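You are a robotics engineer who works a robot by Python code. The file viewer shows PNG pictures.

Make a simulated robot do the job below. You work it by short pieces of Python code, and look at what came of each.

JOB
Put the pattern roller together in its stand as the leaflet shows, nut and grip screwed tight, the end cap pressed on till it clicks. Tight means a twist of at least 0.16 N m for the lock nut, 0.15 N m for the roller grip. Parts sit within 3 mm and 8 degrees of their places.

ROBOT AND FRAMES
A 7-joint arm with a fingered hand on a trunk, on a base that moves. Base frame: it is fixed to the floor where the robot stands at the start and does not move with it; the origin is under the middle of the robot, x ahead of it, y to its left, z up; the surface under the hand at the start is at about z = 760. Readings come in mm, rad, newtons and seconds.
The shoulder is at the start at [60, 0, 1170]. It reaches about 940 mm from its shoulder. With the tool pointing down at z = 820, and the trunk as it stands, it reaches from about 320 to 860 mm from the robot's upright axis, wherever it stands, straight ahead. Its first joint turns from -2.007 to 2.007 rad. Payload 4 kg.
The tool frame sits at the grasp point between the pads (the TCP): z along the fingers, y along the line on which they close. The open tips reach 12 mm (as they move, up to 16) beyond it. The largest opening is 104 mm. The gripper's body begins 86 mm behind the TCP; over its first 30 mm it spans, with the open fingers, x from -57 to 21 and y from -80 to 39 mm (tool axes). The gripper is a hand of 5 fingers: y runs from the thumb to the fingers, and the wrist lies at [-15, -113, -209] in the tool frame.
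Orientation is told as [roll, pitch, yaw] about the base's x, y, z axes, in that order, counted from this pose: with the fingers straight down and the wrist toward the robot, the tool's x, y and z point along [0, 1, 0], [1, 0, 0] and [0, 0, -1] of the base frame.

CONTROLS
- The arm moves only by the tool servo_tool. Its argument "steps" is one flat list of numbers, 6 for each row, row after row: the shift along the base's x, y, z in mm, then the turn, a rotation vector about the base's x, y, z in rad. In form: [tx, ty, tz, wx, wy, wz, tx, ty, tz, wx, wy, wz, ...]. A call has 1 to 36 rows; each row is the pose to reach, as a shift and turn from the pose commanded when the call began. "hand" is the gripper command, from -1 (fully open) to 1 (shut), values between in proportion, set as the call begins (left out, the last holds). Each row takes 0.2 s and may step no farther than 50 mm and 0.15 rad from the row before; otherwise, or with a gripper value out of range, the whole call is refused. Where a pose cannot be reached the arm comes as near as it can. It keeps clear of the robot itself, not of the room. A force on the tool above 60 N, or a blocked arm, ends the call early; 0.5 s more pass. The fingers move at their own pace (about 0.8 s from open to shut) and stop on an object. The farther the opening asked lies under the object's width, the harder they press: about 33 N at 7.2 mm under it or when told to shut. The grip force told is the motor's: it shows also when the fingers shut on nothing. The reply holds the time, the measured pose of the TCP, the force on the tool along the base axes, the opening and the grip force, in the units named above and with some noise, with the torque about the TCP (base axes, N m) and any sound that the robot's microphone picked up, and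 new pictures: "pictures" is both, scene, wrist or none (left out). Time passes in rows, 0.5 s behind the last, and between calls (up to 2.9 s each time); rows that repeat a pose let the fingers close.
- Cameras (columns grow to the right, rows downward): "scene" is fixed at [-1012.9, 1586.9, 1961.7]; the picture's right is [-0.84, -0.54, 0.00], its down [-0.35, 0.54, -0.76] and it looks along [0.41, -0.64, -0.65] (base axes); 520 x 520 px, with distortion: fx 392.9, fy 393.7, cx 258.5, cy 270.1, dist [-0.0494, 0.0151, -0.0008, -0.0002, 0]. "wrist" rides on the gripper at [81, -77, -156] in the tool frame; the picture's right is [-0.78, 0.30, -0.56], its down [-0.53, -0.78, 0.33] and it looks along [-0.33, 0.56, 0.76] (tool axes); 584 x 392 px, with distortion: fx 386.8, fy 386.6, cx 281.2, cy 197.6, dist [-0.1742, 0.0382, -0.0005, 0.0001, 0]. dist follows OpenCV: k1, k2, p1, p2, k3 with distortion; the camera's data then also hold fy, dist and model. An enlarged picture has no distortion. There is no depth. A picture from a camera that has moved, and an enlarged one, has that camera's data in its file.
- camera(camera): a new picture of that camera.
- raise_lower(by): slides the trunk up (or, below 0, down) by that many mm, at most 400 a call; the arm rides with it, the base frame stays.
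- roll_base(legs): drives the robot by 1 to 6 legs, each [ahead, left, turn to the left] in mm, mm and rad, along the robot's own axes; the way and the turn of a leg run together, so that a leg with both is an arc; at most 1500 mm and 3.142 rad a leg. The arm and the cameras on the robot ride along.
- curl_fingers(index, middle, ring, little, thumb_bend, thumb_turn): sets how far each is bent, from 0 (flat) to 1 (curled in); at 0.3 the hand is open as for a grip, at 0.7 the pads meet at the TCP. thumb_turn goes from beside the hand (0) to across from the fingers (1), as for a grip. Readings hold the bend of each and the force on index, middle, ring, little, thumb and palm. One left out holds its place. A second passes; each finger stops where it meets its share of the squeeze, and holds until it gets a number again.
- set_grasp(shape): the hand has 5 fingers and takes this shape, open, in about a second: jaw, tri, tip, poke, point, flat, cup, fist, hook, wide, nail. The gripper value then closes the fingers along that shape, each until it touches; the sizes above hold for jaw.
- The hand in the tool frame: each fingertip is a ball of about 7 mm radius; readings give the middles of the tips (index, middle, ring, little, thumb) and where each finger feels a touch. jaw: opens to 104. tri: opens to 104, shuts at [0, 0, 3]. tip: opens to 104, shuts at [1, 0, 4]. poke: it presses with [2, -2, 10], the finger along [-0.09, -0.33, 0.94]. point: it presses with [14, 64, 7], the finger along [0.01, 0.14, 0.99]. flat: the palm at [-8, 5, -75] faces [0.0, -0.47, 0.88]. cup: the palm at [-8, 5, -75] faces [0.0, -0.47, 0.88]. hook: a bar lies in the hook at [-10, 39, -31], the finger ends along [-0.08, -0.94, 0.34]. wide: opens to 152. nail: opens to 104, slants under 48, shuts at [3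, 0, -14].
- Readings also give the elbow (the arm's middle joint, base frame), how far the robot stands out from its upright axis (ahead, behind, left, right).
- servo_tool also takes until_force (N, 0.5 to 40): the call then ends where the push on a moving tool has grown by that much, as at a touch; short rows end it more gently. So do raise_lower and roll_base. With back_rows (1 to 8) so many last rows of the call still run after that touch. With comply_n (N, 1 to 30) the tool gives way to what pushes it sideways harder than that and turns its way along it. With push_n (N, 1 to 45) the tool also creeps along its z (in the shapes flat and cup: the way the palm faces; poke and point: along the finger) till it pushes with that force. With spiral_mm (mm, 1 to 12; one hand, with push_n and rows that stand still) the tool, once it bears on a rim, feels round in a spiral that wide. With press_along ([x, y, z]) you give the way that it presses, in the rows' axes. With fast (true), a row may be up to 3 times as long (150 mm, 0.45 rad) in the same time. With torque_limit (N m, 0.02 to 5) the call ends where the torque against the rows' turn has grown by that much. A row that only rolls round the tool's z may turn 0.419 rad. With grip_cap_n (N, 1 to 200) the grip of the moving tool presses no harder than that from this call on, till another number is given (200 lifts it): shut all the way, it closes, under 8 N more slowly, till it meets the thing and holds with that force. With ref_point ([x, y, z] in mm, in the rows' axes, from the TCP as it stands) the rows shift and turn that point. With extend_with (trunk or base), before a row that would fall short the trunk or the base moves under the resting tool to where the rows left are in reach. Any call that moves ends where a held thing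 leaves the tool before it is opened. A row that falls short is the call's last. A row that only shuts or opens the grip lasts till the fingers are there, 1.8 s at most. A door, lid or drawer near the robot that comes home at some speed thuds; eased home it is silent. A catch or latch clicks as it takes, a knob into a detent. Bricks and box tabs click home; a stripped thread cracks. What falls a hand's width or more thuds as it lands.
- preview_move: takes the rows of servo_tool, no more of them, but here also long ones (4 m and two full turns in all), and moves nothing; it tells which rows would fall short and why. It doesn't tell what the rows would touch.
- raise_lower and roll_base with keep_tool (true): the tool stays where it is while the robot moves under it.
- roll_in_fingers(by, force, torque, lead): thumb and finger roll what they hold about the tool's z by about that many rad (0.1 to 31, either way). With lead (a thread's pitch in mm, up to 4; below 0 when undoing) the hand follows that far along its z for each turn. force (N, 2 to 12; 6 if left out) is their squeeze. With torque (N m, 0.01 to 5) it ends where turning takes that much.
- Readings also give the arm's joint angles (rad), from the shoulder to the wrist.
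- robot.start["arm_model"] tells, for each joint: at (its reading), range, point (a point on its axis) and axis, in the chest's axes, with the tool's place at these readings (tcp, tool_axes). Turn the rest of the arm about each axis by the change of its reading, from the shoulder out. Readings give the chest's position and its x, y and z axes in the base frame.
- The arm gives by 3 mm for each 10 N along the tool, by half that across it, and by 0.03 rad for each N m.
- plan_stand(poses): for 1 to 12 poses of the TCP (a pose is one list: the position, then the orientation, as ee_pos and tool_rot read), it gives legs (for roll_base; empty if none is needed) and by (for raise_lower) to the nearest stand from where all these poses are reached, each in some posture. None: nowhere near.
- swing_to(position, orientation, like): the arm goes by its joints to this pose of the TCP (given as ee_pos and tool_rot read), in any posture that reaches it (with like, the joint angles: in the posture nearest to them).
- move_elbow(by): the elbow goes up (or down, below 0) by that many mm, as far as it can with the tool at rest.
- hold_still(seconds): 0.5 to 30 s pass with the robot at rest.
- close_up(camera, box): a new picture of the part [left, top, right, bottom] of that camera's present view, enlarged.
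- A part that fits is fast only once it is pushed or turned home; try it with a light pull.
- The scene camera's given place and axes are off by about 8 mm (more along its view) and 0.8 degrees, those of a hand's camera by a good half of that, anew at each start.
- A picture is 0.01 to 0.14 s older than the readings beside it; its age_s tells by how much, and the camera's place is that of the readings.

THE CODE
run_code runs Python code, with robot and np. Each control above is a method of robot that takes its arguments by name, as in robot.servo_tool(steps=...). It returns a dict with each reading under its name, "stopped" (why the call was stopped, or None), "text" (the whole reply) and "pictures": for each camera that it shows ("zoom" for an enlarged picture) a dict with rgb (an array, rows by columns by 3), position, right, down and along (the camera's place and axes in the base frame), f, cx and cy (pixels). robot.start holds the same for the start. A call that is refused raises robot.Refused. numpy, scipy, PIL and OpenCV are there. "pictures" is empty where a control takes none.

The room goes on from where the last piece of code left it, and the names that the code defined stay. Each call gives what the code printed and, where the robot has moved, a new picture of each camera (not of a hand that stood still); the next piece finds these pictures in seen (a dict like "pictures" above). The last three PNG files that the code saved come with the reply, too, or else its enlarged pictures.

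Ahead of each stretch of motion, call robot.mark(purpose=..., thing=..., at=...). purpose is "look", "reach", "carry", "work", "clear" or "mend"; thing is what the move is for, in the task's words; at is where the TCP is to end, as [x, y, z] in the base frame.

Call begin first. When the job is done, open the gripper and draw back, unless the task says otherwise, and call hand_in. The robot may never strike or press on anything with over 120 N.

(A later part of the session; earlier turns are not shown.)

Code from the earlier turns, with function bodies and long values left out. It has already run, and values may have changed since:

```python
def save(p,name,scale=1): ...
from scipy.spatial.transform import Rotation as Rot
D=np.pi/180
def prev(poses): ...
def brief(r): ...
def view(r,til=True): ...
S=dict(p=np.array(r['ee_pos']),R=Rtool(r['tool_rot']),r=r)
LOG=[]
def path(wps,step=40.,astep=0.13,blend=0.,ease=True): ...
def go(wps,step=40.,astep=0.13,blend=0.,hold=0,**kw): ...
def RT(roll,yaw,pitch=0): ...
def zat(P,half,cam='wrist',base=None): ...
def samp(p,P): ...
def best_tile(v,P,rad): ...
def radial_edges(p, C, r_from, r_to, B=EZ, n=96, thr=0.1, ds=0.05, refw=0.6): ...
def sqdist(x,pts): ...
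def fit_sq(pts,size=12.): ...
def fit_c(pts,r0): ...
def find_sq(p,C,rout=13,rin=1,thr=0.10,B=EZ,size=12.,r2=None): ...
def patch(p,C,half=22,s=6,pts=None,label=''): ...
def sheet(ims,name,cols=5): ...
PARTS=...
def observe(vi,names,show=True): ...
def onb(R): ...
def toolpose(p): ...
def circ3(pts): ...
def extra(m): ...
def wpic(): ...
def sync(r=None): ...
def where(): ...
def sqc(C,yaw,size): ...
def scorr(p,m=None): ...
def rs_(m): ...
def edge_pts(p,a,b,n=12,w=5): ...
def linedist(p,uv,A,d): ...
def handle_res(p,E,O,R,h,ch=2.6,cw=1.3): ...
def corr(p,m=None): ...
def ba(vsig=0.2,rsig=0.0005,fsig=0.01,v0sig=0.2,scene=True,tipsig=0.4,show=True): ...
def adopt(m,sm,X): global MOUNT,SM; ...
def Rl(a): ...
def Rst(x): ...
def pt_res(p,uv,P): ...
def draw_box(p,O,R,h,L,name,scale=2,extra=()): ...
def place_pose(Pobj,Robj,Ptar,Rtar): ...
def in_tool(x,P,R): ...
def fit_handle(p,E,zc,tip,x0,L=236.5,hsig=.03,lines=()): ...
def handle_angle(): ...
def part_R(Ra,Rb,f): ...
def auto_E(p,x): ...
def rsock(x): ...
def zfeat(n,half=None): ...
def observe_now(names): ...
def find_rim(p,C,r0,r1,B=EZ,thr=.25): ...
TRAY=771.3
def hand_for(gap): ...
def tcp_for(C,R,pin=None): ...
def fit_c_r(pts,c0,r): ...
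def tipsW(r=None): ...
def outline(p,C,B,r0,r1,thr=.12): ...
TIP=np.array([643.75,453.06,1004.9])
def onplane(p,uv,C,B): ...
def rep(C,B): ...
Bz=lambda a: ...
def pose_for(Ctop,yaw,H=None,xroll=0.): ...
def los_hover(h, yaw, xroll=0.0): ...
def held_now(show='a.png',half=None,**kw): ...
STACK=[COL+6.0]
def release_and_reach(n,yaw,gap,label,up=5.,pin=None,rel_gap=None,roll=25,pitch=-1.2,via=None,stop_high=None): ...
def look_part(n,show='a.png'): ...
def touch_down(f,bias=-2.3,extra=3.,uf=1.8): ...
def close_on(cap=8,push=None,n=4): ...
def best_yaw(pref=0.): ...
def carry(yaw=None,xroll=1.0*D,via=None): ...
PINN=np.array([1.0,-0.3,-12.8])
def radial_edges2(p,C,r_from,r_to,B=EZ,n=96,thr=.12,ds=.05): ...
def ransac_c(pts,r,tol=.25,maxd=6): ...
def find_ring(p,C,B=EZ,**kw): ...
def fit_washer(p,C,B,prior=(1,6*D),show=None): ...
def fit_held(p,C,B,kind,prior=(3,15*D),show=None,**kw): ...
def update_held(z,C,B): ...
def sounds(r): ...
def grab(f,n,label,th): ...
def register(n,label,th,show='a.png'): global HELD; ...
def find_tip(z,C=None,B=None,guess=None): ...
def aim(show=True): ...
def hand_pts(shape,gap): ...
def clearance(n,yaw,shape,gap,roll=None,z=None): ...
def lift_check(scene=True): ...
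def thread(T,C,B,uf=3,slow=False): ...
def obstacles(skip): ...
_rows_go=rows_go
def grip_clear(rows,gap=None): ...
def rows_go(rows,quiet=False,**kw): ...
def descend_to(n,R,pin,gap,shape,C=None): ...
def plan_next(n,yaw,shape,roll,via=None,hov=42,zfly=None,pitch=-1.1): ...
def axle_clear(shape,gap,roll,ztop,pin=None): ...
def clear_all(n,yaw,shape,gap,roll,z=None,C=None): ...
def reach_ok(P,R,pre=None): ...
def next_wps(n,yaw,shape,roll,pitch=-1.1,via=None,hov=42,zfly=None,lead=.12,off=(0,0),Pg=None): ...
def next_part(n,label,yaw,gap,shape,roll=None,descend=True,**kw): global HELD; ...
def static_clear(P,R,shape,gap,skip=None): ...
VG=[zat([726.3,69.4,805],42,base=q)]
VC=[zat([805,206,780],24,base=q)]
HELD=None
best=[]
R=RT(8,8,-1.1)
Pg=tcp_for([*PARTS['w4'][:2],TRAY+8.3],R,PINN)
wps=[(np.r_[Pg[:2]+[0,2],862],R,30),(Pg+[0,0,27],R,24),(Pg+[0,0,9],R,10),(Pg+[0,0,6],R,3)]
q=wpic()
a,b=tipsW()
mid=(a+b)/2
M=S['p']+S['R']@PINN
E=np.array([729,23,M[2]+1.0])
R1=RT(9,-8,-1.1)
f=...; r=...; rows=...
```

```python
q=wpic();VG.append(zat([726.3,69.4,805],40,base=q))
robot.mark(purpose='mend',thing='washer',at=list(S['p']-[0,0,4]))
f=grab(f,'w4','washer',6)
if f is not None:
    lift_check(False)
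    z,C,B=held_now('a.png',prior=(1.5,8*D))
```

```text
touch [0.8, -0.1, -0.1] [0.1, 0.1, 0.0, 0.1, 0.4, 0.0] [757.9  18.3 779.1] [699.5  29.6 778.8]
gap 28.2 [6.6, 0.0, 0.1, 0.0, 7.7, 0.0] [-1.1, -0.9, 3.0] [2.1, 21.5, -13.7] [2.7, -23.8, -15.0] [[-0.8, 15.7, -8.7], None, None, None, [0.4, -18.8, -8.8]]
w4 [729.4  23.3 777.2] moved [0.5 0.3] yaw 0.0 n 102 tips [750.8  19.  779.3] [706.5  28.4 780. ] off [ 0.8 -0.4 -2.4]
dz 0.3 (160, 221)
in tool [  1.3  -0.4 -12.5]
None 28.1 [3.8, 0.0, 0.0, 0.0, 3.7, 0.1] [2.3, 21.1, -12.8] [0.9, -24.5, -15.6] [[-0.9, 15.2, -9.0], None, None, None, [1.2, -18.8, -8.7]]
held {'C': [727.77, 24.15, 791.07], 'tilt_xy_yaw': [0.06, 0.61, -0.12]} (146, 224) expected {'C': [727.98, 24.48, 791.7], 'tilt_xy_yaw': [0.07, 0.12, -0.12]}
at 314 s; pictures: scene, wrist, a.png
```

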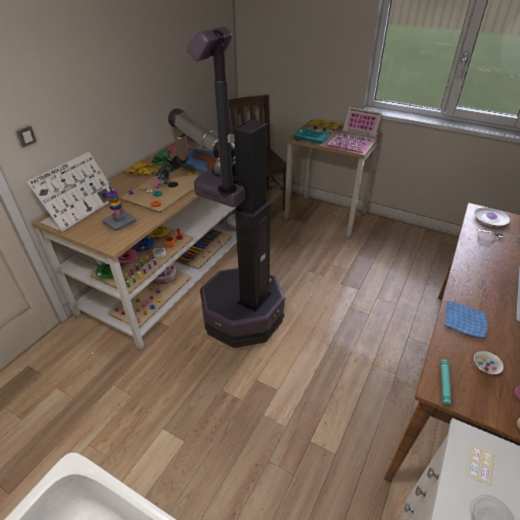

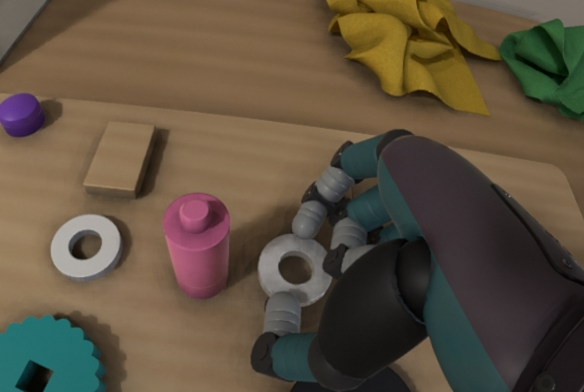

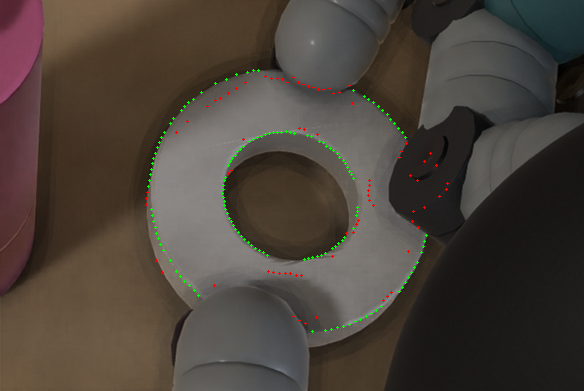

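```python
def carry(yaw=None,xroll=1.0*D,via=None,rise=None,v=32):
    sync();yaw=best_yaw() if yaw is None else yaw;HELD['yaw']=yaw;HELD['xroll']=xroll
    Ph,Rh=los_hover(HELD['th']+7,yaw,xroll)
    u=Ph-S['p'];u[2]=0;u/=np.linalg.norm(u)
    rise=u*12+[0,0,75] if rise is None else np.array(rise,float)
    wps=[(S['p']+[0,0,12],None,9),(S['p']+rise,None,v)]+(via or [])+[(Ph-u*75+[0,0,10],Rh,45),(Ph-u*10+[0,0,7],Rh,32),(Ph,Rh,10)]
    rows=path(wps,blend=1.2)
    pv=robot.preview_move(steps=[float(x) for x in rows.ravel()])['text']
    if 'every row' not in pv: print(pv);return None
    robot.mark(purpose='carry',thing=HELD['n'],at=list(Ph))
    r=rows_go(rows,quiet=True);print(r['stopped'],'gap',r['finger_gap'],r['finger forces'],r['joint angles'],np.round(np.array(r['tool_rot'])/D,1),r.get('touch'),sounds(r));return r
update_held(wpic(),C,B)
try:
    r=carry(yaw=7*D,xroll=1*D,rise=(-34,6,72),v=25)
    if r is not None and not r['stopped']: T,C,B=aim()
except Exception as e: print(e)
```

```text
None gap 28.2 [3.4, 0.1, 0.0, 0.1, 3.4, 0.0] [-0.731, 0.695, -0.276, 1.737, -0.696, -0.127, 1.58] [29.  -1.7 -5.2] [[-1.1, 15.6, -9.0], None, None, None, [0.9, -18.1, -10.2]] []
held {'C': [640.63, 455.66, 1018.03], 'tilt_xy_yaw': [1.0, -0.11, 7.06]} (148, 224) expected {'C': [640.39, 455.7, 1018.4], 'tilt_xy_yaw': [0.66, -0.51, 7.06]}
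tip [ 644.35  453.51 1004.9 ] 0.36 d [  3.72  -2.15 -13.13]
at 319 s; pictures: scene, wrist, a.png
```

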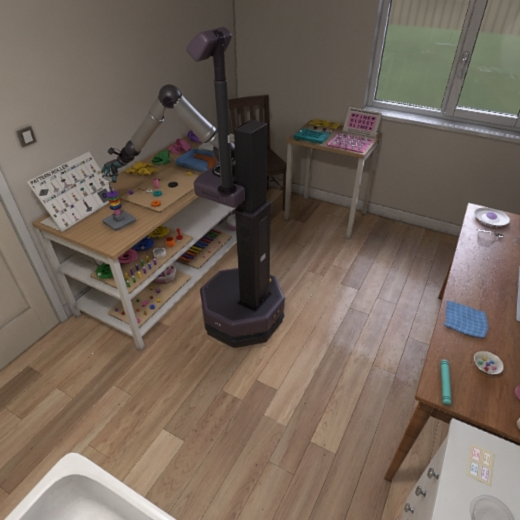

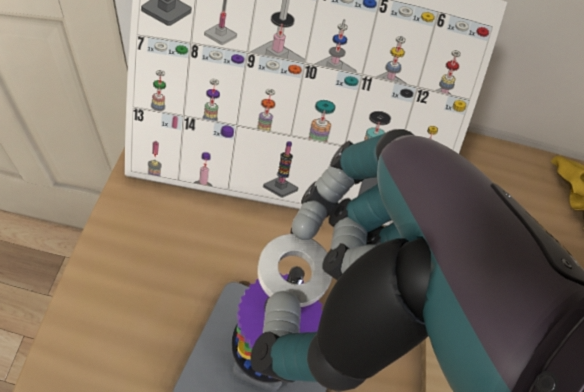

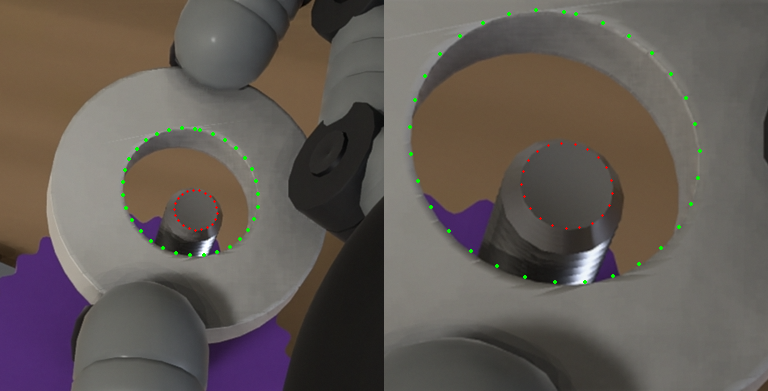

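```python
ok=thread(T,C,B);print(ok,STACK,clear_all('orange',7.3,'tip',66,25))
if ok: f=next_part('orange','orange wheel',7.3,66,'tip',roll=25)
```

```text
A None [0.0, -0.2, -1.7] top 973.3 seat 943.9 xy err [-1.6 -2.2] 27.4 [2.5, 0.1, 0.0, 0.0, 2.4, 0.0] []
B None [-0.3, -0.2, 1.9] top 945.7 27.5 [2.0, 0.0, 0.0, 0.0, 2.1, 0.0] []
True [858.9, 869.9, 875.9, 886.9, 892.9, 903.9, 909.9, 920.9, 926.9, 937.9, 943.9] {}
orange [584.7 222.9 782.1] moved [0.7 0.1] yaw -15.4 n 96 tips [641.7 232.6 823.5] [526.8 218.  821.7] off [  0.5  -2.4 -40.5]
None [-0.1, -0.5, -0.4] 65.6 [0.0, 0.0, 0.0, 0.1, 0.0, 0.0] [-0.346, 1.22, -0.459, 1.88, -0.777, -0.967, 1.166] []
orange [581.7 222.3 782.1] moved [-2.4 -0.5] yaw -15.4 n 96 tips [623.4 226.9 785.7] [544.5 216.2 785.3] off [-2.3  0.7 -3.4]
at 331 s; pictures: scene, wrist, a.png
```

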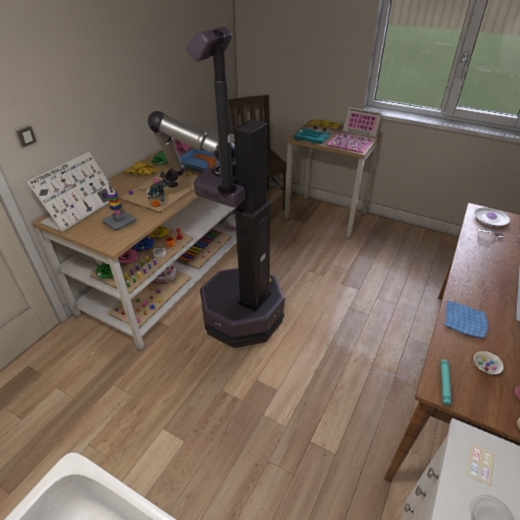

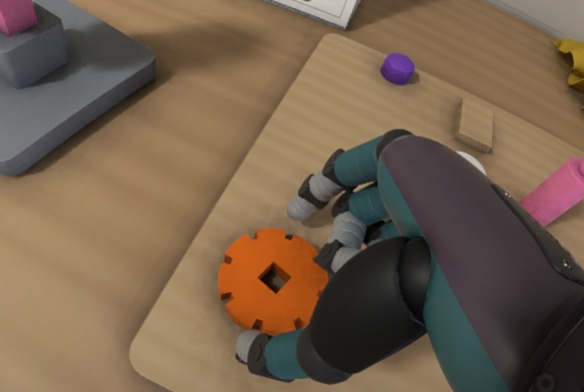

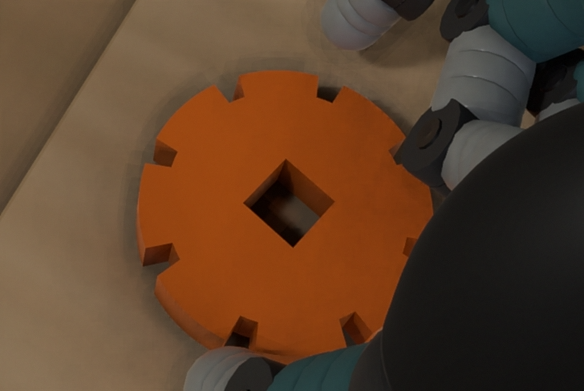

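```python
VC.append(zat([805,206,780],24,base=wpic()))
f=grab(f,'orange','orange wheel',11)
r=S['r']
if f is not None and min(r['finger forces'][0],r['finger forces'][4])>5 and r['finger_gap']>48:
    r=carry()
    if r is not None and not r['stopped']: T,C,B=aim()
```

```text
touch [0.1, 0.8, -0.1] [0.0, 0.0, 0.1, 0.0, 0.0, 0.1] [623.  228.6 781.4] [543.4 216.9 780.2]
gap 50.1 [7.2, 0.0, 0.1, 0.0, 7.7, 0.0] [0.5, -0.5, 0.1] [0.1, 30.4, 3.9] [-0.2, -34.0, 3.0] [[0.4, 27.2, 3.7], None, None, None, [-0.2, -28.9, 3.0]]
orange [583.1 221.9 782.1] moved [-0.9 -0.9] yaw -14.8 n 96 tips [613.4 226.9 781.3] [549.7 217.9 781. ] off [ 1.6 -0.5  0.9]
size 12.69 dz -0.4
in tool [-0.5 -0.1  2.7]
None gap 49.5 [7.3, 0.0, 0.1, 0.0, 7.4, 0.0] [-0.717, 0.698, -0.41, 1.667, -1.559, -0.436, 2.161] [26.  -1.3 13.6] [[1.1, 26.9, 4.0], None, None, None, [0.4, -29.1, 3.4]] []
held {'C': [639.36, 450.28, 1024.26], 'tilt_xy_yaw': [1.39, -0.14, -8.06]} (94, 168) expected {'C': [639.29, 450.24, 1024.34], 'tilt_xy_yaw': [0.93, -0.01, -8.73]}
tip [ 643.3   452.76 1004.9 ] 0.39 d [  3.94   2.48 -19.36]
at 337 s; pictures: scene, wrist, a.png
```

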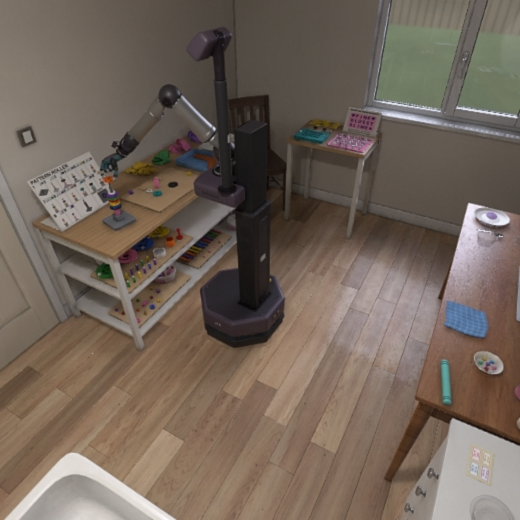

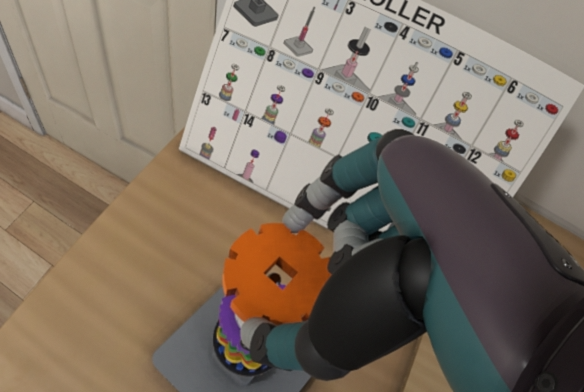

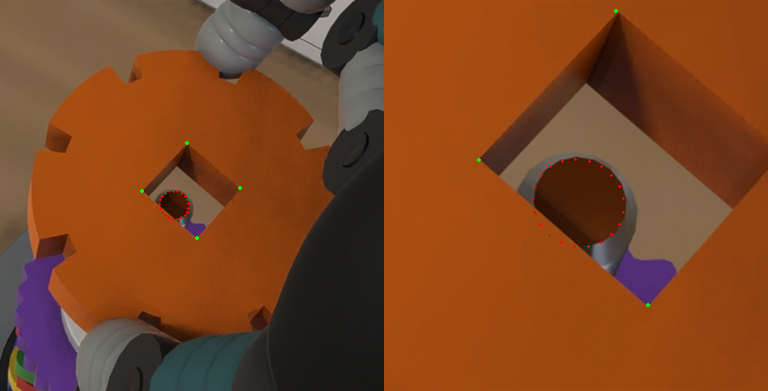

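```python
ok=thread(T,C,B);print(ok,STACK)
for roll in (-5,0,5,10):
    print(roll)
    for yaw in (25,30,35,40,45,50,55,60,70): 
        print('  ',yaw,clear_all('w1',yaw,'nail',43,roll))
```

```text
A None [0.8, 0.0, -1.0] top 976.6 seat 954.9 xy err [0.  1.3] 49.5 [7.2, 0.1, 0.1, 0.1, 7.4, 0.1] []
B None [-1.0, -0.1, 0.3] top 955.0 49.5 [7.4, 0.0, 0.0, 0.0, 7.4, 0.0] []
True [858.9, 869.9, 875.9, 886.9, 892.9, 903.9, 909.9, 920.9, 926.9, 937.9, 943.9, 954.9]
-5
   25 {'teal': (-5.9, 3), 'grip': (12.9, 13), 'block1': (-0.7, 2)}
   30 {'teal': (-4.4, 3), 'block1': (1.8, 2)}
   35 {'teal': (-1.0, 3), 'block1': (4.4, 2)}
   40 {'teal': (3.0, 3), 'block1': (7.0, 2)}
   45 {'teal': (7.2, 3), 'block1': (9.6, 2)}
   50 {'teal': (11.4, 3), 'block1': (12.1, 2)}
   55 {'grip': (13.6, 3), 'block1': (13.8, 6)}
   60 {'grip': (9.3, 3)}
   70 {'grip': (0.9, 3)}
0
   25 {'teal': (-5.7, 3), 'grip': (11.3, 13), 'block1': (-0.8, 2)}
   30 {'teal': (-3.8, 3), 'block1': (1.6, 2)}
   35 {'teal': (-0.3, 3), 'block1': (4.3, 2)}
   40 {'teal': (3.6, 3), 'block1': (6.9, 2)}
   45 {'teal': (7.8, 3), 'block1': (9.6, 2)}
   50 {'teal': (12.0, 3), 'block1': (11.3, 6)}
   55 {'grip': (10.9, 5), 'block1': (12.3, 6)}
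   60 {'grip': (7.5, 5), 'block1': (13.6, 6)}
   70 {'grip': (0.4, 3), 'block1': (13.6, 9)}
5
   25 {'teal': (-5.5, 3), 'grip': (10.1, 13), 'block1': (-1.0, 2)}
   30 {'teal': (-3.3, 3), 'grip': (11.6, 15), 'block1': (1.4, 2)}
   35 {'teal': (0.3, 3), 'grip': (13.6, 15), 'block1': (4.1, 2)}
   40 {'teal': (4.3, 3), 'block1': (6.8, 2)}
   45 {'teal': (8.5, 3), 'grip': (12.4, 5), 'block1': (9.2, 6)}
   50 {'teal': (12.7, 3), 'grip': (9.2, 5), 'block1': (9.8, 6)}
   55 {'grip': (6.1, 5), 'block1': (10.7, 6)}
   60 {'grip': (3.1, 5), 'block1': (11.1, 9)}
   70 {'grip': (-2.3, 5), 'block1': (11.1, 9)}
10
   25 {'teal': (-5.2, 3), 'grip': (5.7, 15), 'block1': (-1.2, 2)}
   30 {'teal': (-2.7, 3), 'grip': (7.6, 15), 'block1': (1.2, 2)}
   35 {'teal': (0.9, 3), 'grip': (10.3, 15), 'block1': (3.8, 2)}
   40 {'teal': (4.9, 3), 'grip': (10.3, 5), 'block1': (6.6, 2)}
   45 {'teal': (9.1, 3), 'grip': (7.0, 5), 'block1': (7.8, 6)}
   50 {'teal': (13.3, 3), 'grip': (3.9, 5), 'block1': (8.3, 6)}
   55 {'grip': (1.1, 5), 'block1': (8.4, 9)}
   60 {'grip': (-1.2, 5), 'block1': (8.4, 9)}
   70 {'grip': (-5.2, 5), 'block1': (8.4, 9)}
at 341 s; pictures: scene, wrist
```

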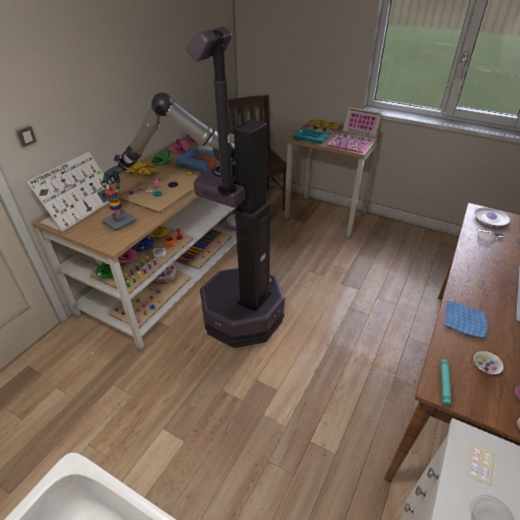

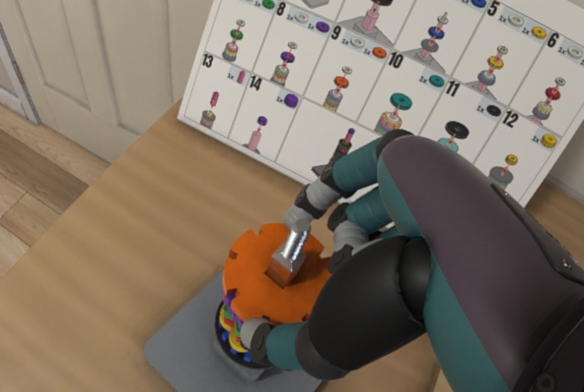

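```python
wps,rows,rel,R,pin,Pg,was=next_wps('w1',44,'nail',6,hov=40,lead=.10,zfly=885)
print(grip_clear(rows,rel),len(rows),robot.preview_move(steps=[float(x) for x in rows.ravel()])['text'][:30],clear_all('w1',44,'nail',43,6))
print(static_clear(wps[-1][0],R,'tip',104),[static_clear(Pg+[0,0,h],R,'tip',g,'w1') for h,g in ((45,80),(35,60),(27,48))])
print(reach_ok(Pg-[0,0,4],R)[:30])
if grip_clear(rows,rel)>11: f=next_part('w1','washer',44,43,'nail',roll=6,hov=40,lead=.10,zfly=885)
```

```text
22.213515619319736 15 every row is in reach
fingerti {'teal': (7.7, 3), 'grip': (12.0, 5), 'block1': (8.8, 6)}
{} [{'teal': (24.2, 3), 'grip': (21.2, 4)}, {'teal': (17.9, 3), 'grip': (19.2, 4), 'block1': (18.2, 2)}, {'teal': (15.6, 3), 'grip': (18.9, 4), 'block1': (12.7, 2)}]
every row is in reach
fingerti
w1 [727.1 130.5 777.1] moved [-1.8 -0.7] yaw 0.0 n 177 tips [773.1 172.3 820.3] [688.1  89.2 819.3] off [ -3.5  -0.3 -42.7]
None [0.1, -0.6, 0.3] 42.8 [0.1, 0.0, 0.1, 0.0, 0.1, 0.0] [-0.066, 1.382, -0.457, 1.159, -1.541, -0.908, 1.19] []
w1 [729.1 130.8 777.1] moved [ 0.1 -0.4] yaw 0.0 n 168 tips [745.7 151.3 788. ] [704.  109.7 787.8] off [  4.2   0.3 -10.8]
at 350 s; pictures: scene, wrist, a.png
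```

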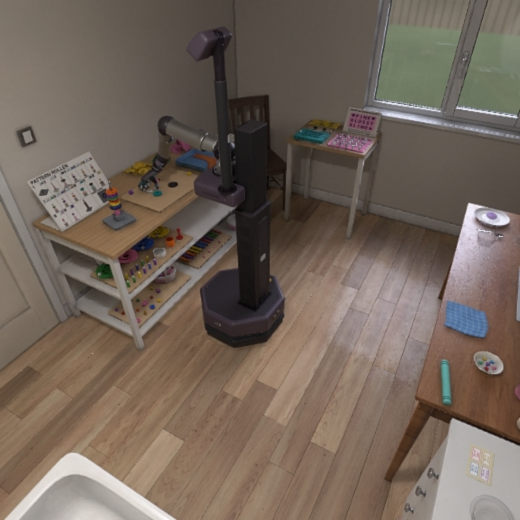

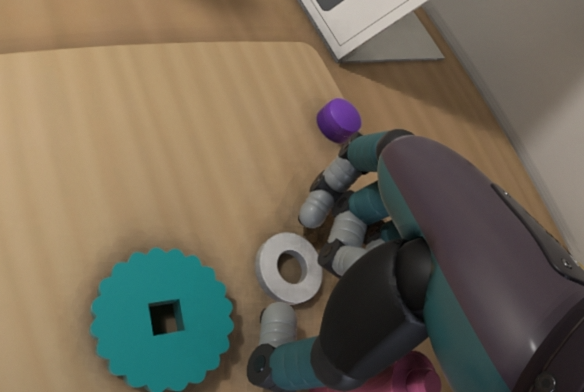

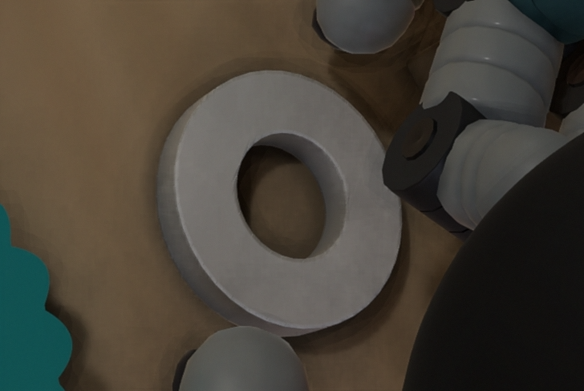

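```python
VC.append(zat([805,206,780],24,base=wpic()));save(VC[-1],'c.png')
f=grab(f,'w1','washer',6)
if f is not None:
    lift_check(False)
    z,C,B=held_now('a.png',prior=(1.5,8*D))
```

```text
touch [-0.7, -0.3, -0.1] [0.0, 0.0, 0.0, 0.0, 0.4, 0.0] [748.7 152.4 779.9] [707.  110.8 779.8]
gap 29.6 [6.0, 0.0, 0.0, 0.0, 6.3, 0.0] [-0.8, -0.7, 1.5] [2.3, 21.3, -13.4] [1.8, -24.3, -15.0] [[-0.9, 16.8, -9.8], None, None, None, [3.2, -18.8, -9.7]]
w1 [727.4 132.6 777.1] moved [-1.5  1.4] yaw 0.0 n 152 tips [742.6 147.3 779.4] [710.3 115.  780. ] off [ 1.   1.4 -2.6]
dz 0.6 (189, 227)
in tool [  2.5  -0.1 -12.2]
None 27.6 [6.5, 0.0, 0.1, 0.0, 6.7, 0.0] [2.0, 19.7, -14.3] [2.3, -23.1, -15.4] [[-0.9, 16.3, -8.3], None, None, None, [2.3, -18.1, -7.6]]
held {'C': [723.99, 133.75, 790.97], 'tilt_xy_yaw': [0.71, -3.13, -0.0]} (184, 228) expected {'C': [726.68, 131.7, 793.52], 'tilt_xy_yaw': [-0.01, -0.09, 0.02]}
at 355 s; pictures: scene, wrist, c.png, a.png
```

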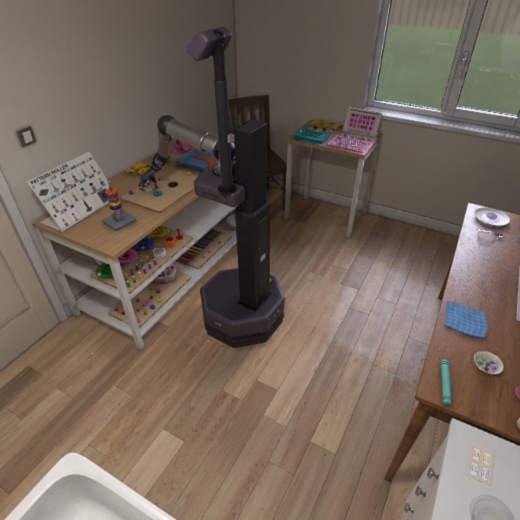

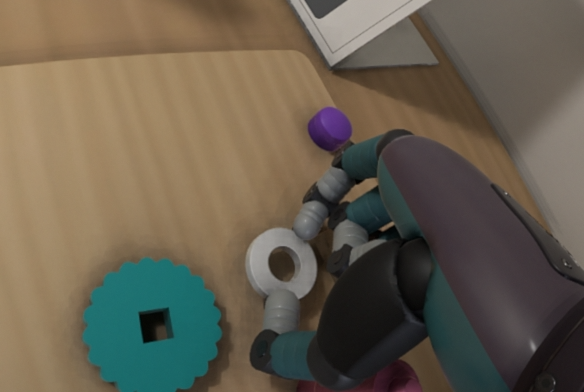

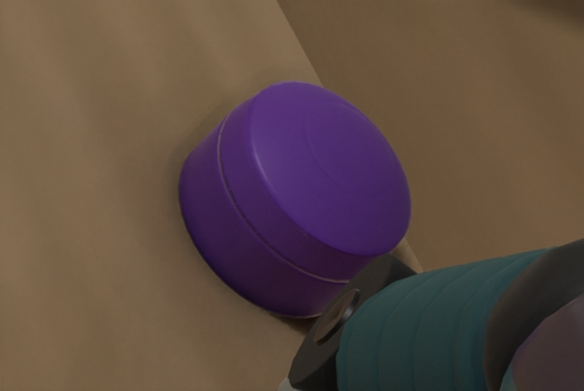

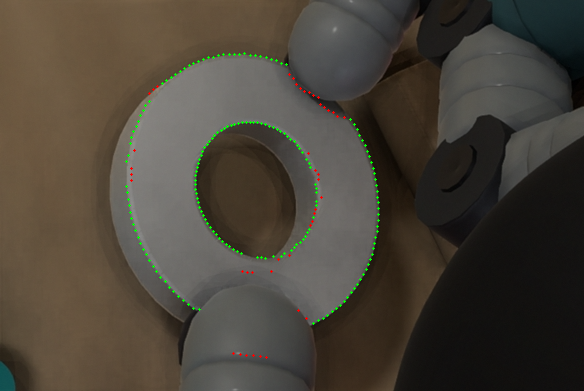

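```python
update_held(wpic(),C,B)
best=[]
for x in range(690,745,5):
    for y in range(150,205,5):
        if np.hypot(x-660.8,y-130.8)<56: continue
        for yaw in (-10,0,10,20,30,40):
            c=clear_all('w1',yaw,'nail',44,28,C=np.array([x,y]));m=min([v[0] for v in c.values()]+[14])
            if m>=9 and c.get('grip',(14,))[0]>=14: best.append((round(np.hypot(x-724,y-134)),x,y,yaw,c))
best.sort(key=lambda t:t[0])
for b in best[:16]: print(b)
```

```text
(51, 720, 185, -10, {'grip': (14.0, 15)})
(52, 715, 185, -10, {'teal': (11.2, 13)})
(54, 705, 185, 0, {'teal': (10.1, 13)})
(56, 720, 190, -10, {})
(56, 720, 190, 0, {'block1': (13.6, 9)})
(56, 725, 190, -10, {'block1': (13.4, 9)})
(56, 725, 190, 0, {'block1': (10.2, 9)})
(56, 730, 190, -10, {'block1': (9.2, 9)})
(57, 715, 190, -10, {'teal': (11.9, 13)})
(57, 715, 190, 0, {})
(58, 710, 190, 0, {})
(58, 710, 190, 10, {'teal': (9.9, 4)})
(59, 705, 190, 0, {'teal': (10.7, 13)})
(59, 705, 190, 10, {'teal': (10.0, 4)})
(61, 700, 190, 10, {'teal': (10.5, 4)})
(61, 720, 195, -10, {})
at 355 s; pictures: none, as the robot has not moved
```

```python
sync();Cn=S['p']+S['R']@HELD['c'];print(Cn)
R1=RT(6,8,-1.1);E=np.array([714,193,778.0])
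P1=E-R1@HELD['c']
rows=path([(P1+[2,-12,11],RT(6,14,-1.1),16),(P1,R1,7)],astep=.13,blend=.8)
for k in rows: print(static_clear(S['p']+k[:3],Rot.from_rotvec(k[3:]).as_matrix()@S['R'],'nail',29,'w1'))
robot.mark(purpose='mend',thing='washer',at=list(P1))
r=rows_go(rows,quiet=True);print(r['stopped'],r['finger_gap'],r['finger forces'],r['force'],sounds(r))
if not r['stopped']:
    z,C,B=held_now('b.png',prior=(3,10*D))
    R2=RT(28,0,-1.1);E2=np.array([C[0],C[1],TRAY+8.3+4])
    rows=np.r_[np.zeros((2,6)),path([(tcp_for(E2,R2,PINN),R2,10)],astep=.11,blend=.8)]
    r=rows_go(rows,hand=hand_for(44),quiet=True);print(r['stopped'],r['finger_gap'],r['finger forces'],r['force'],sounds(r));HELD=None
    PARTS['w1']=np.array([C[0],C[1],777.2]);f=look_part('w1')
```

```text
[723.98684822 133.74790826 790.96876571]
{'teal': (11.1, 3), 'grip': (21.3, 11), 'block1': (18.8, 2)}
{'teal': (7.8, 3), 'block1': (22.7, 2)}
{'teal': (6.8, 3), 'block1': (24.3, 9)}
{'teal': (7.1, 3)}
{'teal': (9.2, 3)}
{'teal': (10.6, 3)}
{'teal': (13.7, 3)}
{'teal': (16.2, 3)}
None 27.6 [7.8, 0.1, 0.0, 0.0, 8.2, 0.1] [0.2, -1.1, 2.4] []
held {'C': [716.62, 193.62, 777.67], 'tilt_xy_yaw': [-0.7, -0.34, -36.46]} (190, 223) expected {'C': [715.93, 193.82, 777.55], 'tilt_xy_yaw': [0.89, -2.46, -36.46]}
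None 43.2 [0.0, 0.0, 0.1, 0.0, 0.1, 0.0] [-0.2, 1.1, -0.9] []
w1 [717.7 193.2 777.2] moved [ 1.1 -0.4] yaw 0.0 n 149 tips [747.1 192.6 782.1] [688.5 192.4 783.9] off [-0.1  0.7 -5.8]
at 360 s; pictures: scene, wrist, b.png, a.png
```

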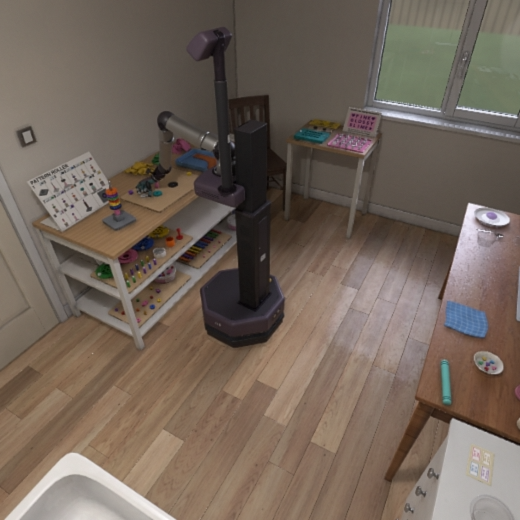

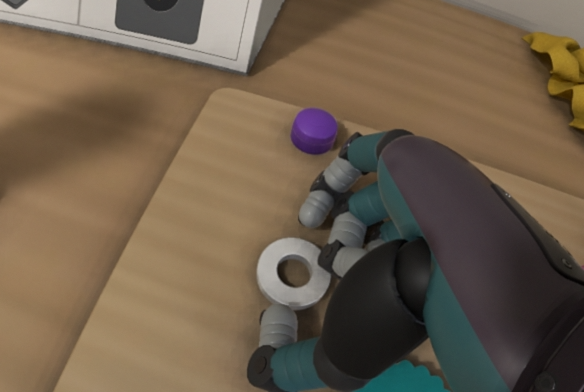

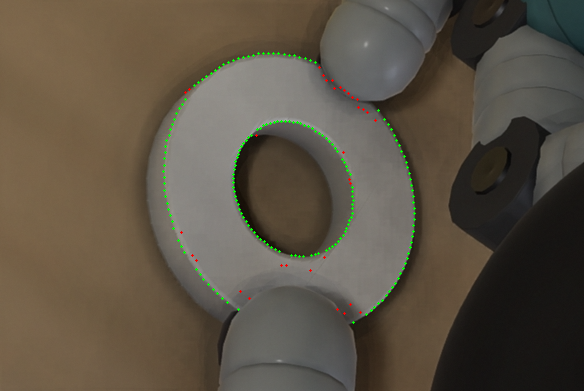

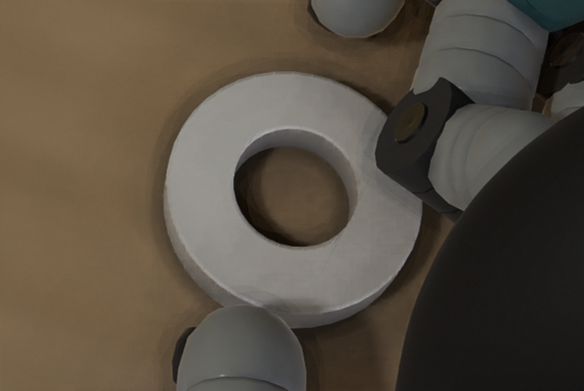

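```python
VC.append(zat([805,206,780],24,base=wpic()))
robot.mark(purpose='mend',thing='washer',at=list(S['p']-[0,0,4]))
f=grab(f,'w1','washer',6)
if f is not None:
    lift_check(False)
    z,C,B=held_now('a.png',prior=(1.5,8*D))
```

```text
touch [0.1, 0.9, 0.7] [0.1, 0.0, 0.0, 0.1, 0.5, 0.0] [747.3 195.6 779. ] [688.9 195.  779.3]
gap 27.9 [6.3, 0.0, 0.0, 0.1, 7.0, 0.1] [-0.5, 0.2, 3.3] [3.5, 21.3, -14.0] [2.9, -22.4, -14.8] [[-0.2, 15.4, -8.4], None, None, None, [1.9, -18.1, -8.6]]
w1 [718.7 194.7 777.2] moved [2.1 1.1] yaw 0.0 n 118 tips [740.2 196.9 779.9] [696.5 196.  779.7] off [ 0.4 -1.8 -2.6]
dz -0.3 (173, 225)
in tool [  0.3  -0.1 -12.7]
None 27.7 [3.7, 0.1, 0.0, 0.0, 3.7, 0.0] [1.6, 20.8, -13.4] [1.3, -24.0, -14.3] [[-0.6, 16.7, -9.0], None, None, None, [1.1, -18.2, -7.8]]
held {'C': [716.47, 195.32, 791.45], 'tilt_xy_yaw': [0.52, -0.59, -0.12]} (143, 221) expected {'C': [717.03, 195.47, 792.35], 'tilt_xy_yaw': [-0.02, 0.04, -0.12]}
at 365 s; pictures: scene, wrist, a.png
```

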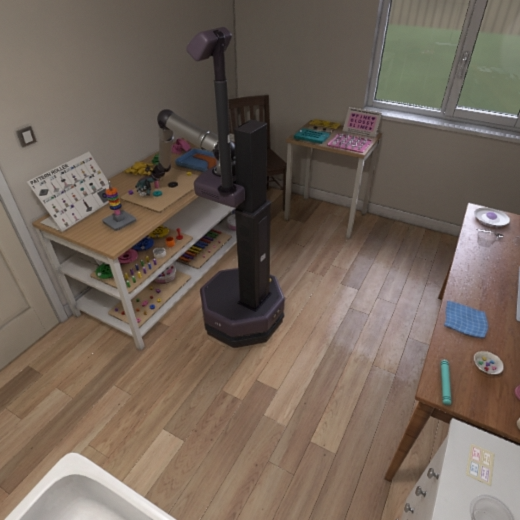

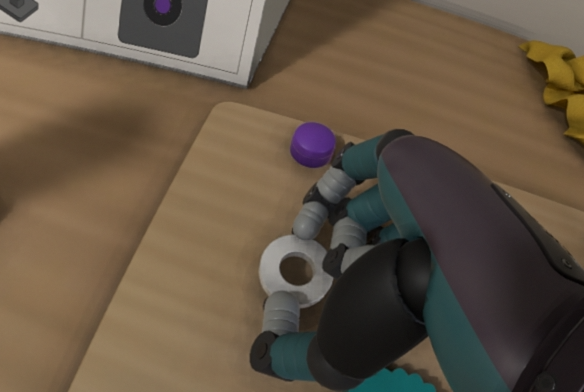

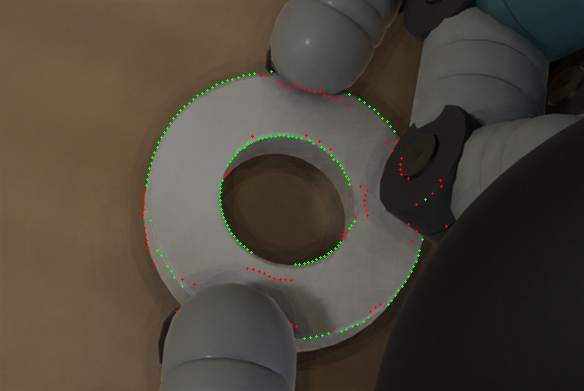

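```python
update_held(wpic(),C,B)
try:
    r=carry(yaw=-4*D,xroll=1*D,v=28)
    if r is not None and not r['stopped']: T,C,B=aim()
except Exception as e: print(e)
```

```text
None gap 27.9 [3.4, 0.0, 0.0, 0.0, 3.3, 0.0] [-0.653, 0.688, -0.188, 1.719, -0.901, -0.099, 1.724] [28.7 -0.5 -3.8] [[-1.9, 15.7, -8.7], None, None, None, [-0.3, -18.0, -8.1]] []
held {'C': [642.7, 452.49, 1016.24], 'tilt_xy_yaw': [1.21, 0.51, -3.84]} (145, 222) expected {'C': [642.4, 452.6, 1017.33], 'tilt_xy_yaw': [1.15, -0.09, -3.85]}
tip [ 645.4   452.61 1004.9 ] 0.37 d [  2.7    0.12 -11.34]
at 368 s; pictures: scene, wrist, a.png
```

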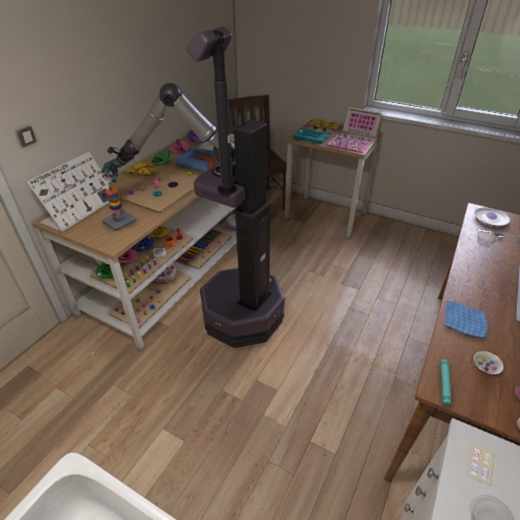

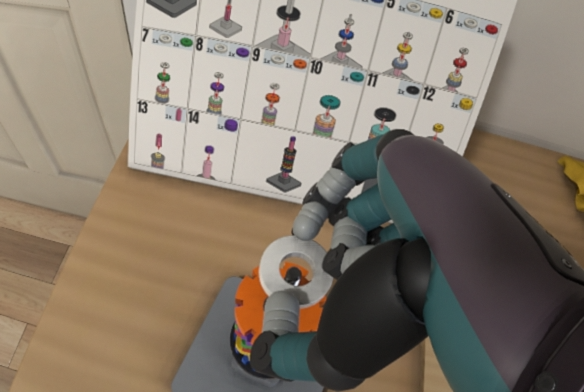

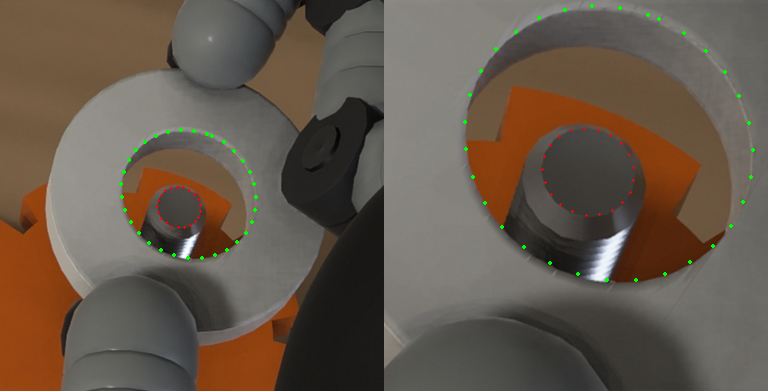

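```python
ok=thread(T,C,B);print(ok,STACK)
for yaw in (-11,-18,-26,-33,-41,-48):
    for roll in (25,20):
        wps,rows,rel,R,pin,Pg,was=next_wps('teal',yaw,'tip',roll)
        print(yaw,roll,clear_all('teal',yaw,'tip',66,roll),round(grip_clear(rows,rel),1),static_clear(wps[-1][0],R,'tip',104,'teal'))
```

```text
A None [-0.4, 0.0, 0.5] top 962.8 seat 960.9 xy err [-2.2  0.7] 27.9 [3.4, 0.1, 0.0, 0.1, 3.4, 0.1] []
True [858.9, 869.9, 875.9, 886.9, 892.9, 903.9, 909.9, 920.9, 926.9, 937.9, 943.9, 954.9, 960.9]
-11 25 {} 30.1 {'grip': (24.0, 1)}
-11 20 {} 31.8 {}
-18 25 {} 27.3 {'grip': (17.7, 1)}
-18 20 {} 29.4 {'grip': (19.4, 1)}
-26 25 {} 25.6 {'grip': (11.7, 1)}
-26 20 {} 27.0 {'grip': (13.0, 1)}
-33 25 {} 25.4 {'grip': (8.2, 1)}
-33 20 {} 26.3 {'grip': (8.9, 1)}
-41 25 {} 26.8 {'grip': (7.1, 1)}
-41 20 {} 26.9 {'grip': (7.2, 1)}
-48 25 {} 29.2 {'grip': (9.2, 2)}
-48 20 {} 28.7 {'grip': (8.8, 2)}
at 371 s; pictures: scene, wrist
```

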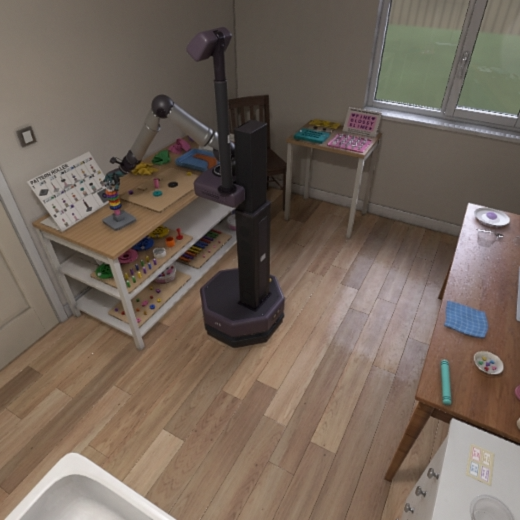

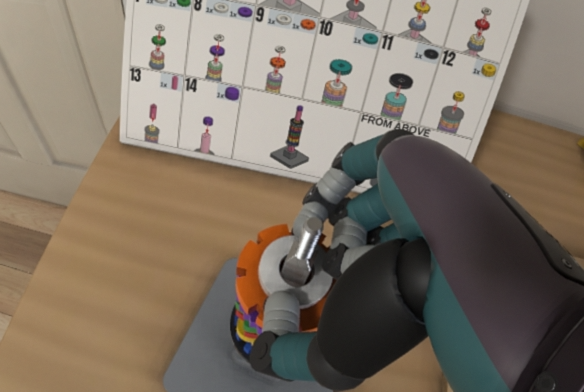

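```python
f=next_part('teal','teal wheel',-11,66,'tip',roll=23)
```

```text
teal [661.5 132.1 782.1] moved [0.7 1.3] yaw -11.1 n 96 tips [719.4 120.5 823.1] [606.4 143.2 822.9] off [ -1.4   0.3 -40.9]
None [-0.2, -0.6, -0.1] 68.6 [0.0, 0.0, 0.0, 0.1, 0.1, 0.0] [-0.272, 1.264, -0.545, 1.726, -0.691, -0.813, 1.379] []
teal [660.8 130.8 782.1] moved [ 0.  -0.1] yaw -11.1 n 96 tips [700.9 121.9 787.1] [621.3 137.5 786.5] off [-0.3  1.1 -4.7]
at 379 s; pictures: scene, wrist, a.png
```

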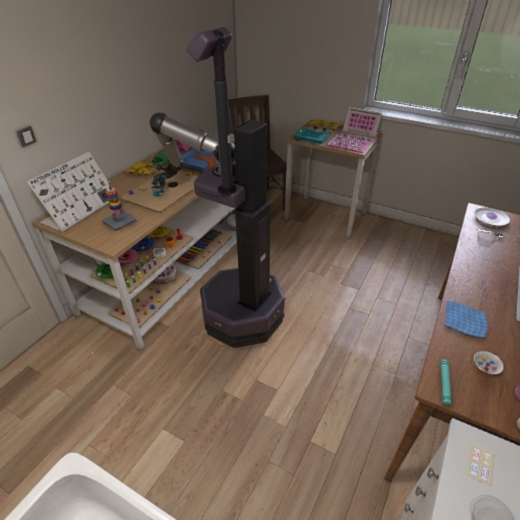

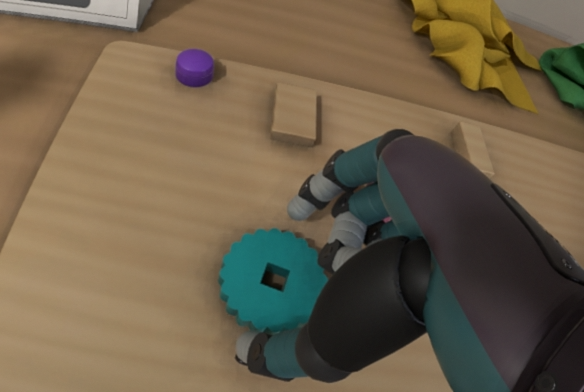

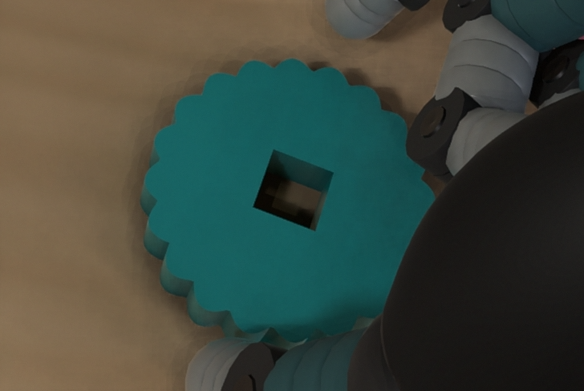

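```python
VC.append(zat([805,206,780],24,base=wpic()))
f=grab(f,'teal','teal wheel',11)
r=S['r']
if f is not None and min(r['finger forces'][0],r['finger forces'][4])>5 and r['finger_gap']>48:
    r=carry()
    if r is not None and not r['stopped']: T,C,B=aim()
```

```text
touch [0.0, 0.0, -0.1] [0.0, 0.0, 0.1, 0.1, 0.0, 0.0] [701.1 123.2 781.1] [621.5 138.8 780.7]
gap 49.5 [7.8, 0.1, 0.0, 0.0, 7.8, 0.0] [0.2, -0.6, -0.6] [0.2, 31.1, 3.1] [-0.1, -34.8, 2.9] [[0.1, 26.9, 4.6], None, None, None, [0.1, -29.0, 3.2]]
teal [661.3 130.6 782.1] moved [ 0.5 -0.2] yaw -11.1 n 96 tips [692.4 125.  781.8] [627.7 137.5 780.3] off [ 1.3 -0.6  1. ]
size 12.61 dz -1.5
in tool [-0.6  0.2  3.3]
None gap 49.3 [8.0, 0.0, 0.0, 0.0, 8.1, 0.1] [-0.637, 0.616, -0.101, 1.719, -1.129, 0.119, 1.946] [24.  -1.1 -8.4] [[0.0, 25.8, 4.0], None, None, None, [0.8, -29.2, 3.0]] []
held {'C': [637.7, 454.41, 1024.5], 'tilt_xy_yaw': [1.01, -0.86, -8.53]} (96, 134) expected {'C': [637.81, 454.4, 1025.01], 'tilt_xy_yaw': [1.08, 0.08, -8.26]}
tip [ 644.05  453.66 1004.9 ] 0.4 d [  6.35  -0.75 -19.6 ]
at 387 s; pictures: scene, wrist, a.png
```

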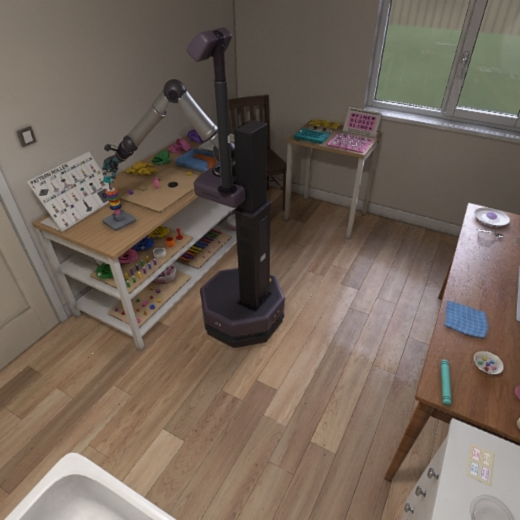

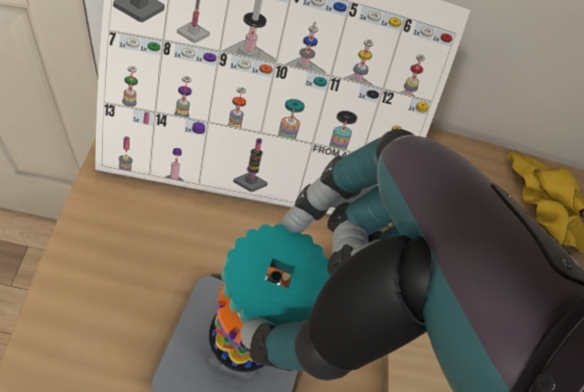

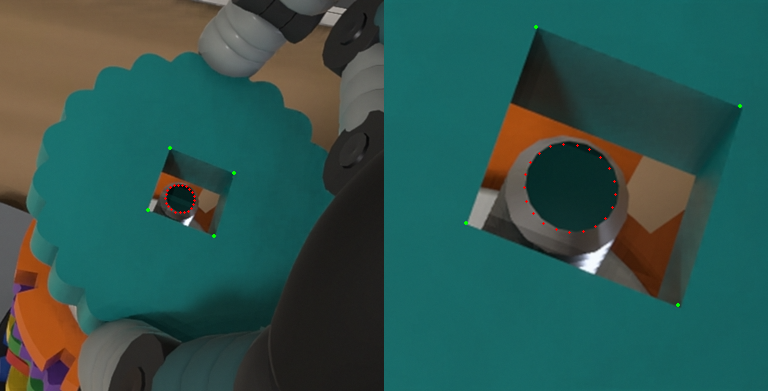

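```python
ok=thread(T,C,B);print(ok,STACK)
z=zat([*TIP[:2],980],34,base=wpic());save(z,'a.png',1.5)
for r in LOG:
    if r.get('shape')=='tip' and r['time']<100 and r['time']>30 and r['ee_pos'][2]<800:
        print(r['time'],r['finger_gap'],r['finger forces'][0],r['finger forces'][4],np.round(np.array(r['tool_rot'])/D,1),r['ee_pos'],r['force'][2],r['fingertips'][0],r['fingertips'][4],r.get('touch') and (r['touch'][0],r['touch'][4]))
```

```text
A None [0.1, -0.6, -0.6] top 972.2 seat 971.9 xy err [ 1.2 -2.1] 48.2 [7.6, 0.1, 0.0, 0.0, 7.7, 0.0] []
True [858.9, 869.9, 875.9, 886.9, 892.9, 903.9, 909.9, 920.9, 926.9, 937.9, 943.9, 954.9, 960.9, 971.9]
42.5 71.3 0.1 0.0 [25.  -0.1  5. ] [576.6, 79.7, 785.3] 0.2 [0.0, 43.8, 4.0] [-0.3, -44.6, 3.6] None
44.0 71.8 0.1 0.0 [25.  -0.1  5. ] [568.5, 49.3, 787.2] 0.3 [0.0, 43.8, 4.0] [-0.3, -44.6, 3.6] None
45.3 72.0 1.0 0.0 [25.  -0.1  5. ] [567.2, 50.9, 783.9] 0.7 [0.0, 43.8, 4.0] [-0.3, -44.6, 3.6] ([-3.9, 47.4, 9.5], None)
46.4 60.7 2.6 0.6 [25.  -0.1  5. ] [568.7, 50.5, 784.1] 2.0 [-0.1, 31.8, 4.0] [-0.3, -44.6, 3.6] ([-3.7, 31.2, 10.3], [-1.1, -37.8, 4.7])
55.4 69.3 0.1 0.0 [25.3  0.   4.8] [564.2, 51.9, 787.9] 1.1 [-0.4, 41.7, 4.0] [-0.6, -44.2, 2.2] None
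56.6 69.0 6.6 1.2 [25.1 -1.2  4.6] [564.5, 51.6, 782.0] 6.5 [0.7, 42.5, 4.5] [-0.6, -44.2, 2.2] ([-5.2, 45.8, 9.7], [-2.7, -43.6, 9.0])
58.1 59.6 6.3 4.3 [25.2 -1.3  4.8] [563.5, 51.1, 782.2] 4.3 [0.2, 34.7, 3.6] [0.0, -41.9, 3.6] ([-3.4, 34.1, 9.0], [-3.2, -40.1, 6.5])
59.8 49.9 8.0 7.1 [25.  -1.   4.6] [563.4, 50.6, 796.0] -0.2 [0.4, 31.1, 3.4] [-0.4, -35.4, 3.3] ([-3.1, 33.3, 11.0], [-1.1, -30.3, 3.1])
78.1 68.9 0.0 0.0 [25.3 -1.3  8.9] [666.2, 209.8, 791.5] 0.6 [0.1, 41.0, 3.9] [0.2, -41.7, 2.7] None
79.5 68.9 0.0 0.3 [25.3 -1.1  8.9] [668.9, 210.7, 785.2] -0.5 [0.1, 41.0, 3.9] [0.2, -41.7, 2.7] (None, [-4.7, -45.8, 11.0])
81.5 50.2 7.6 8.2 [25.3 -1.3  9. ] [668.9, 210.6, 785.4] 0.3 [-0.6, 31.9, 4.0] [-0.5, -33.9, 3.4] ([-1.1, 26.2, 3.8], [-0.7, -29.2, 2.8])
at 390 s; pictures: scene, wrist, a.png
```

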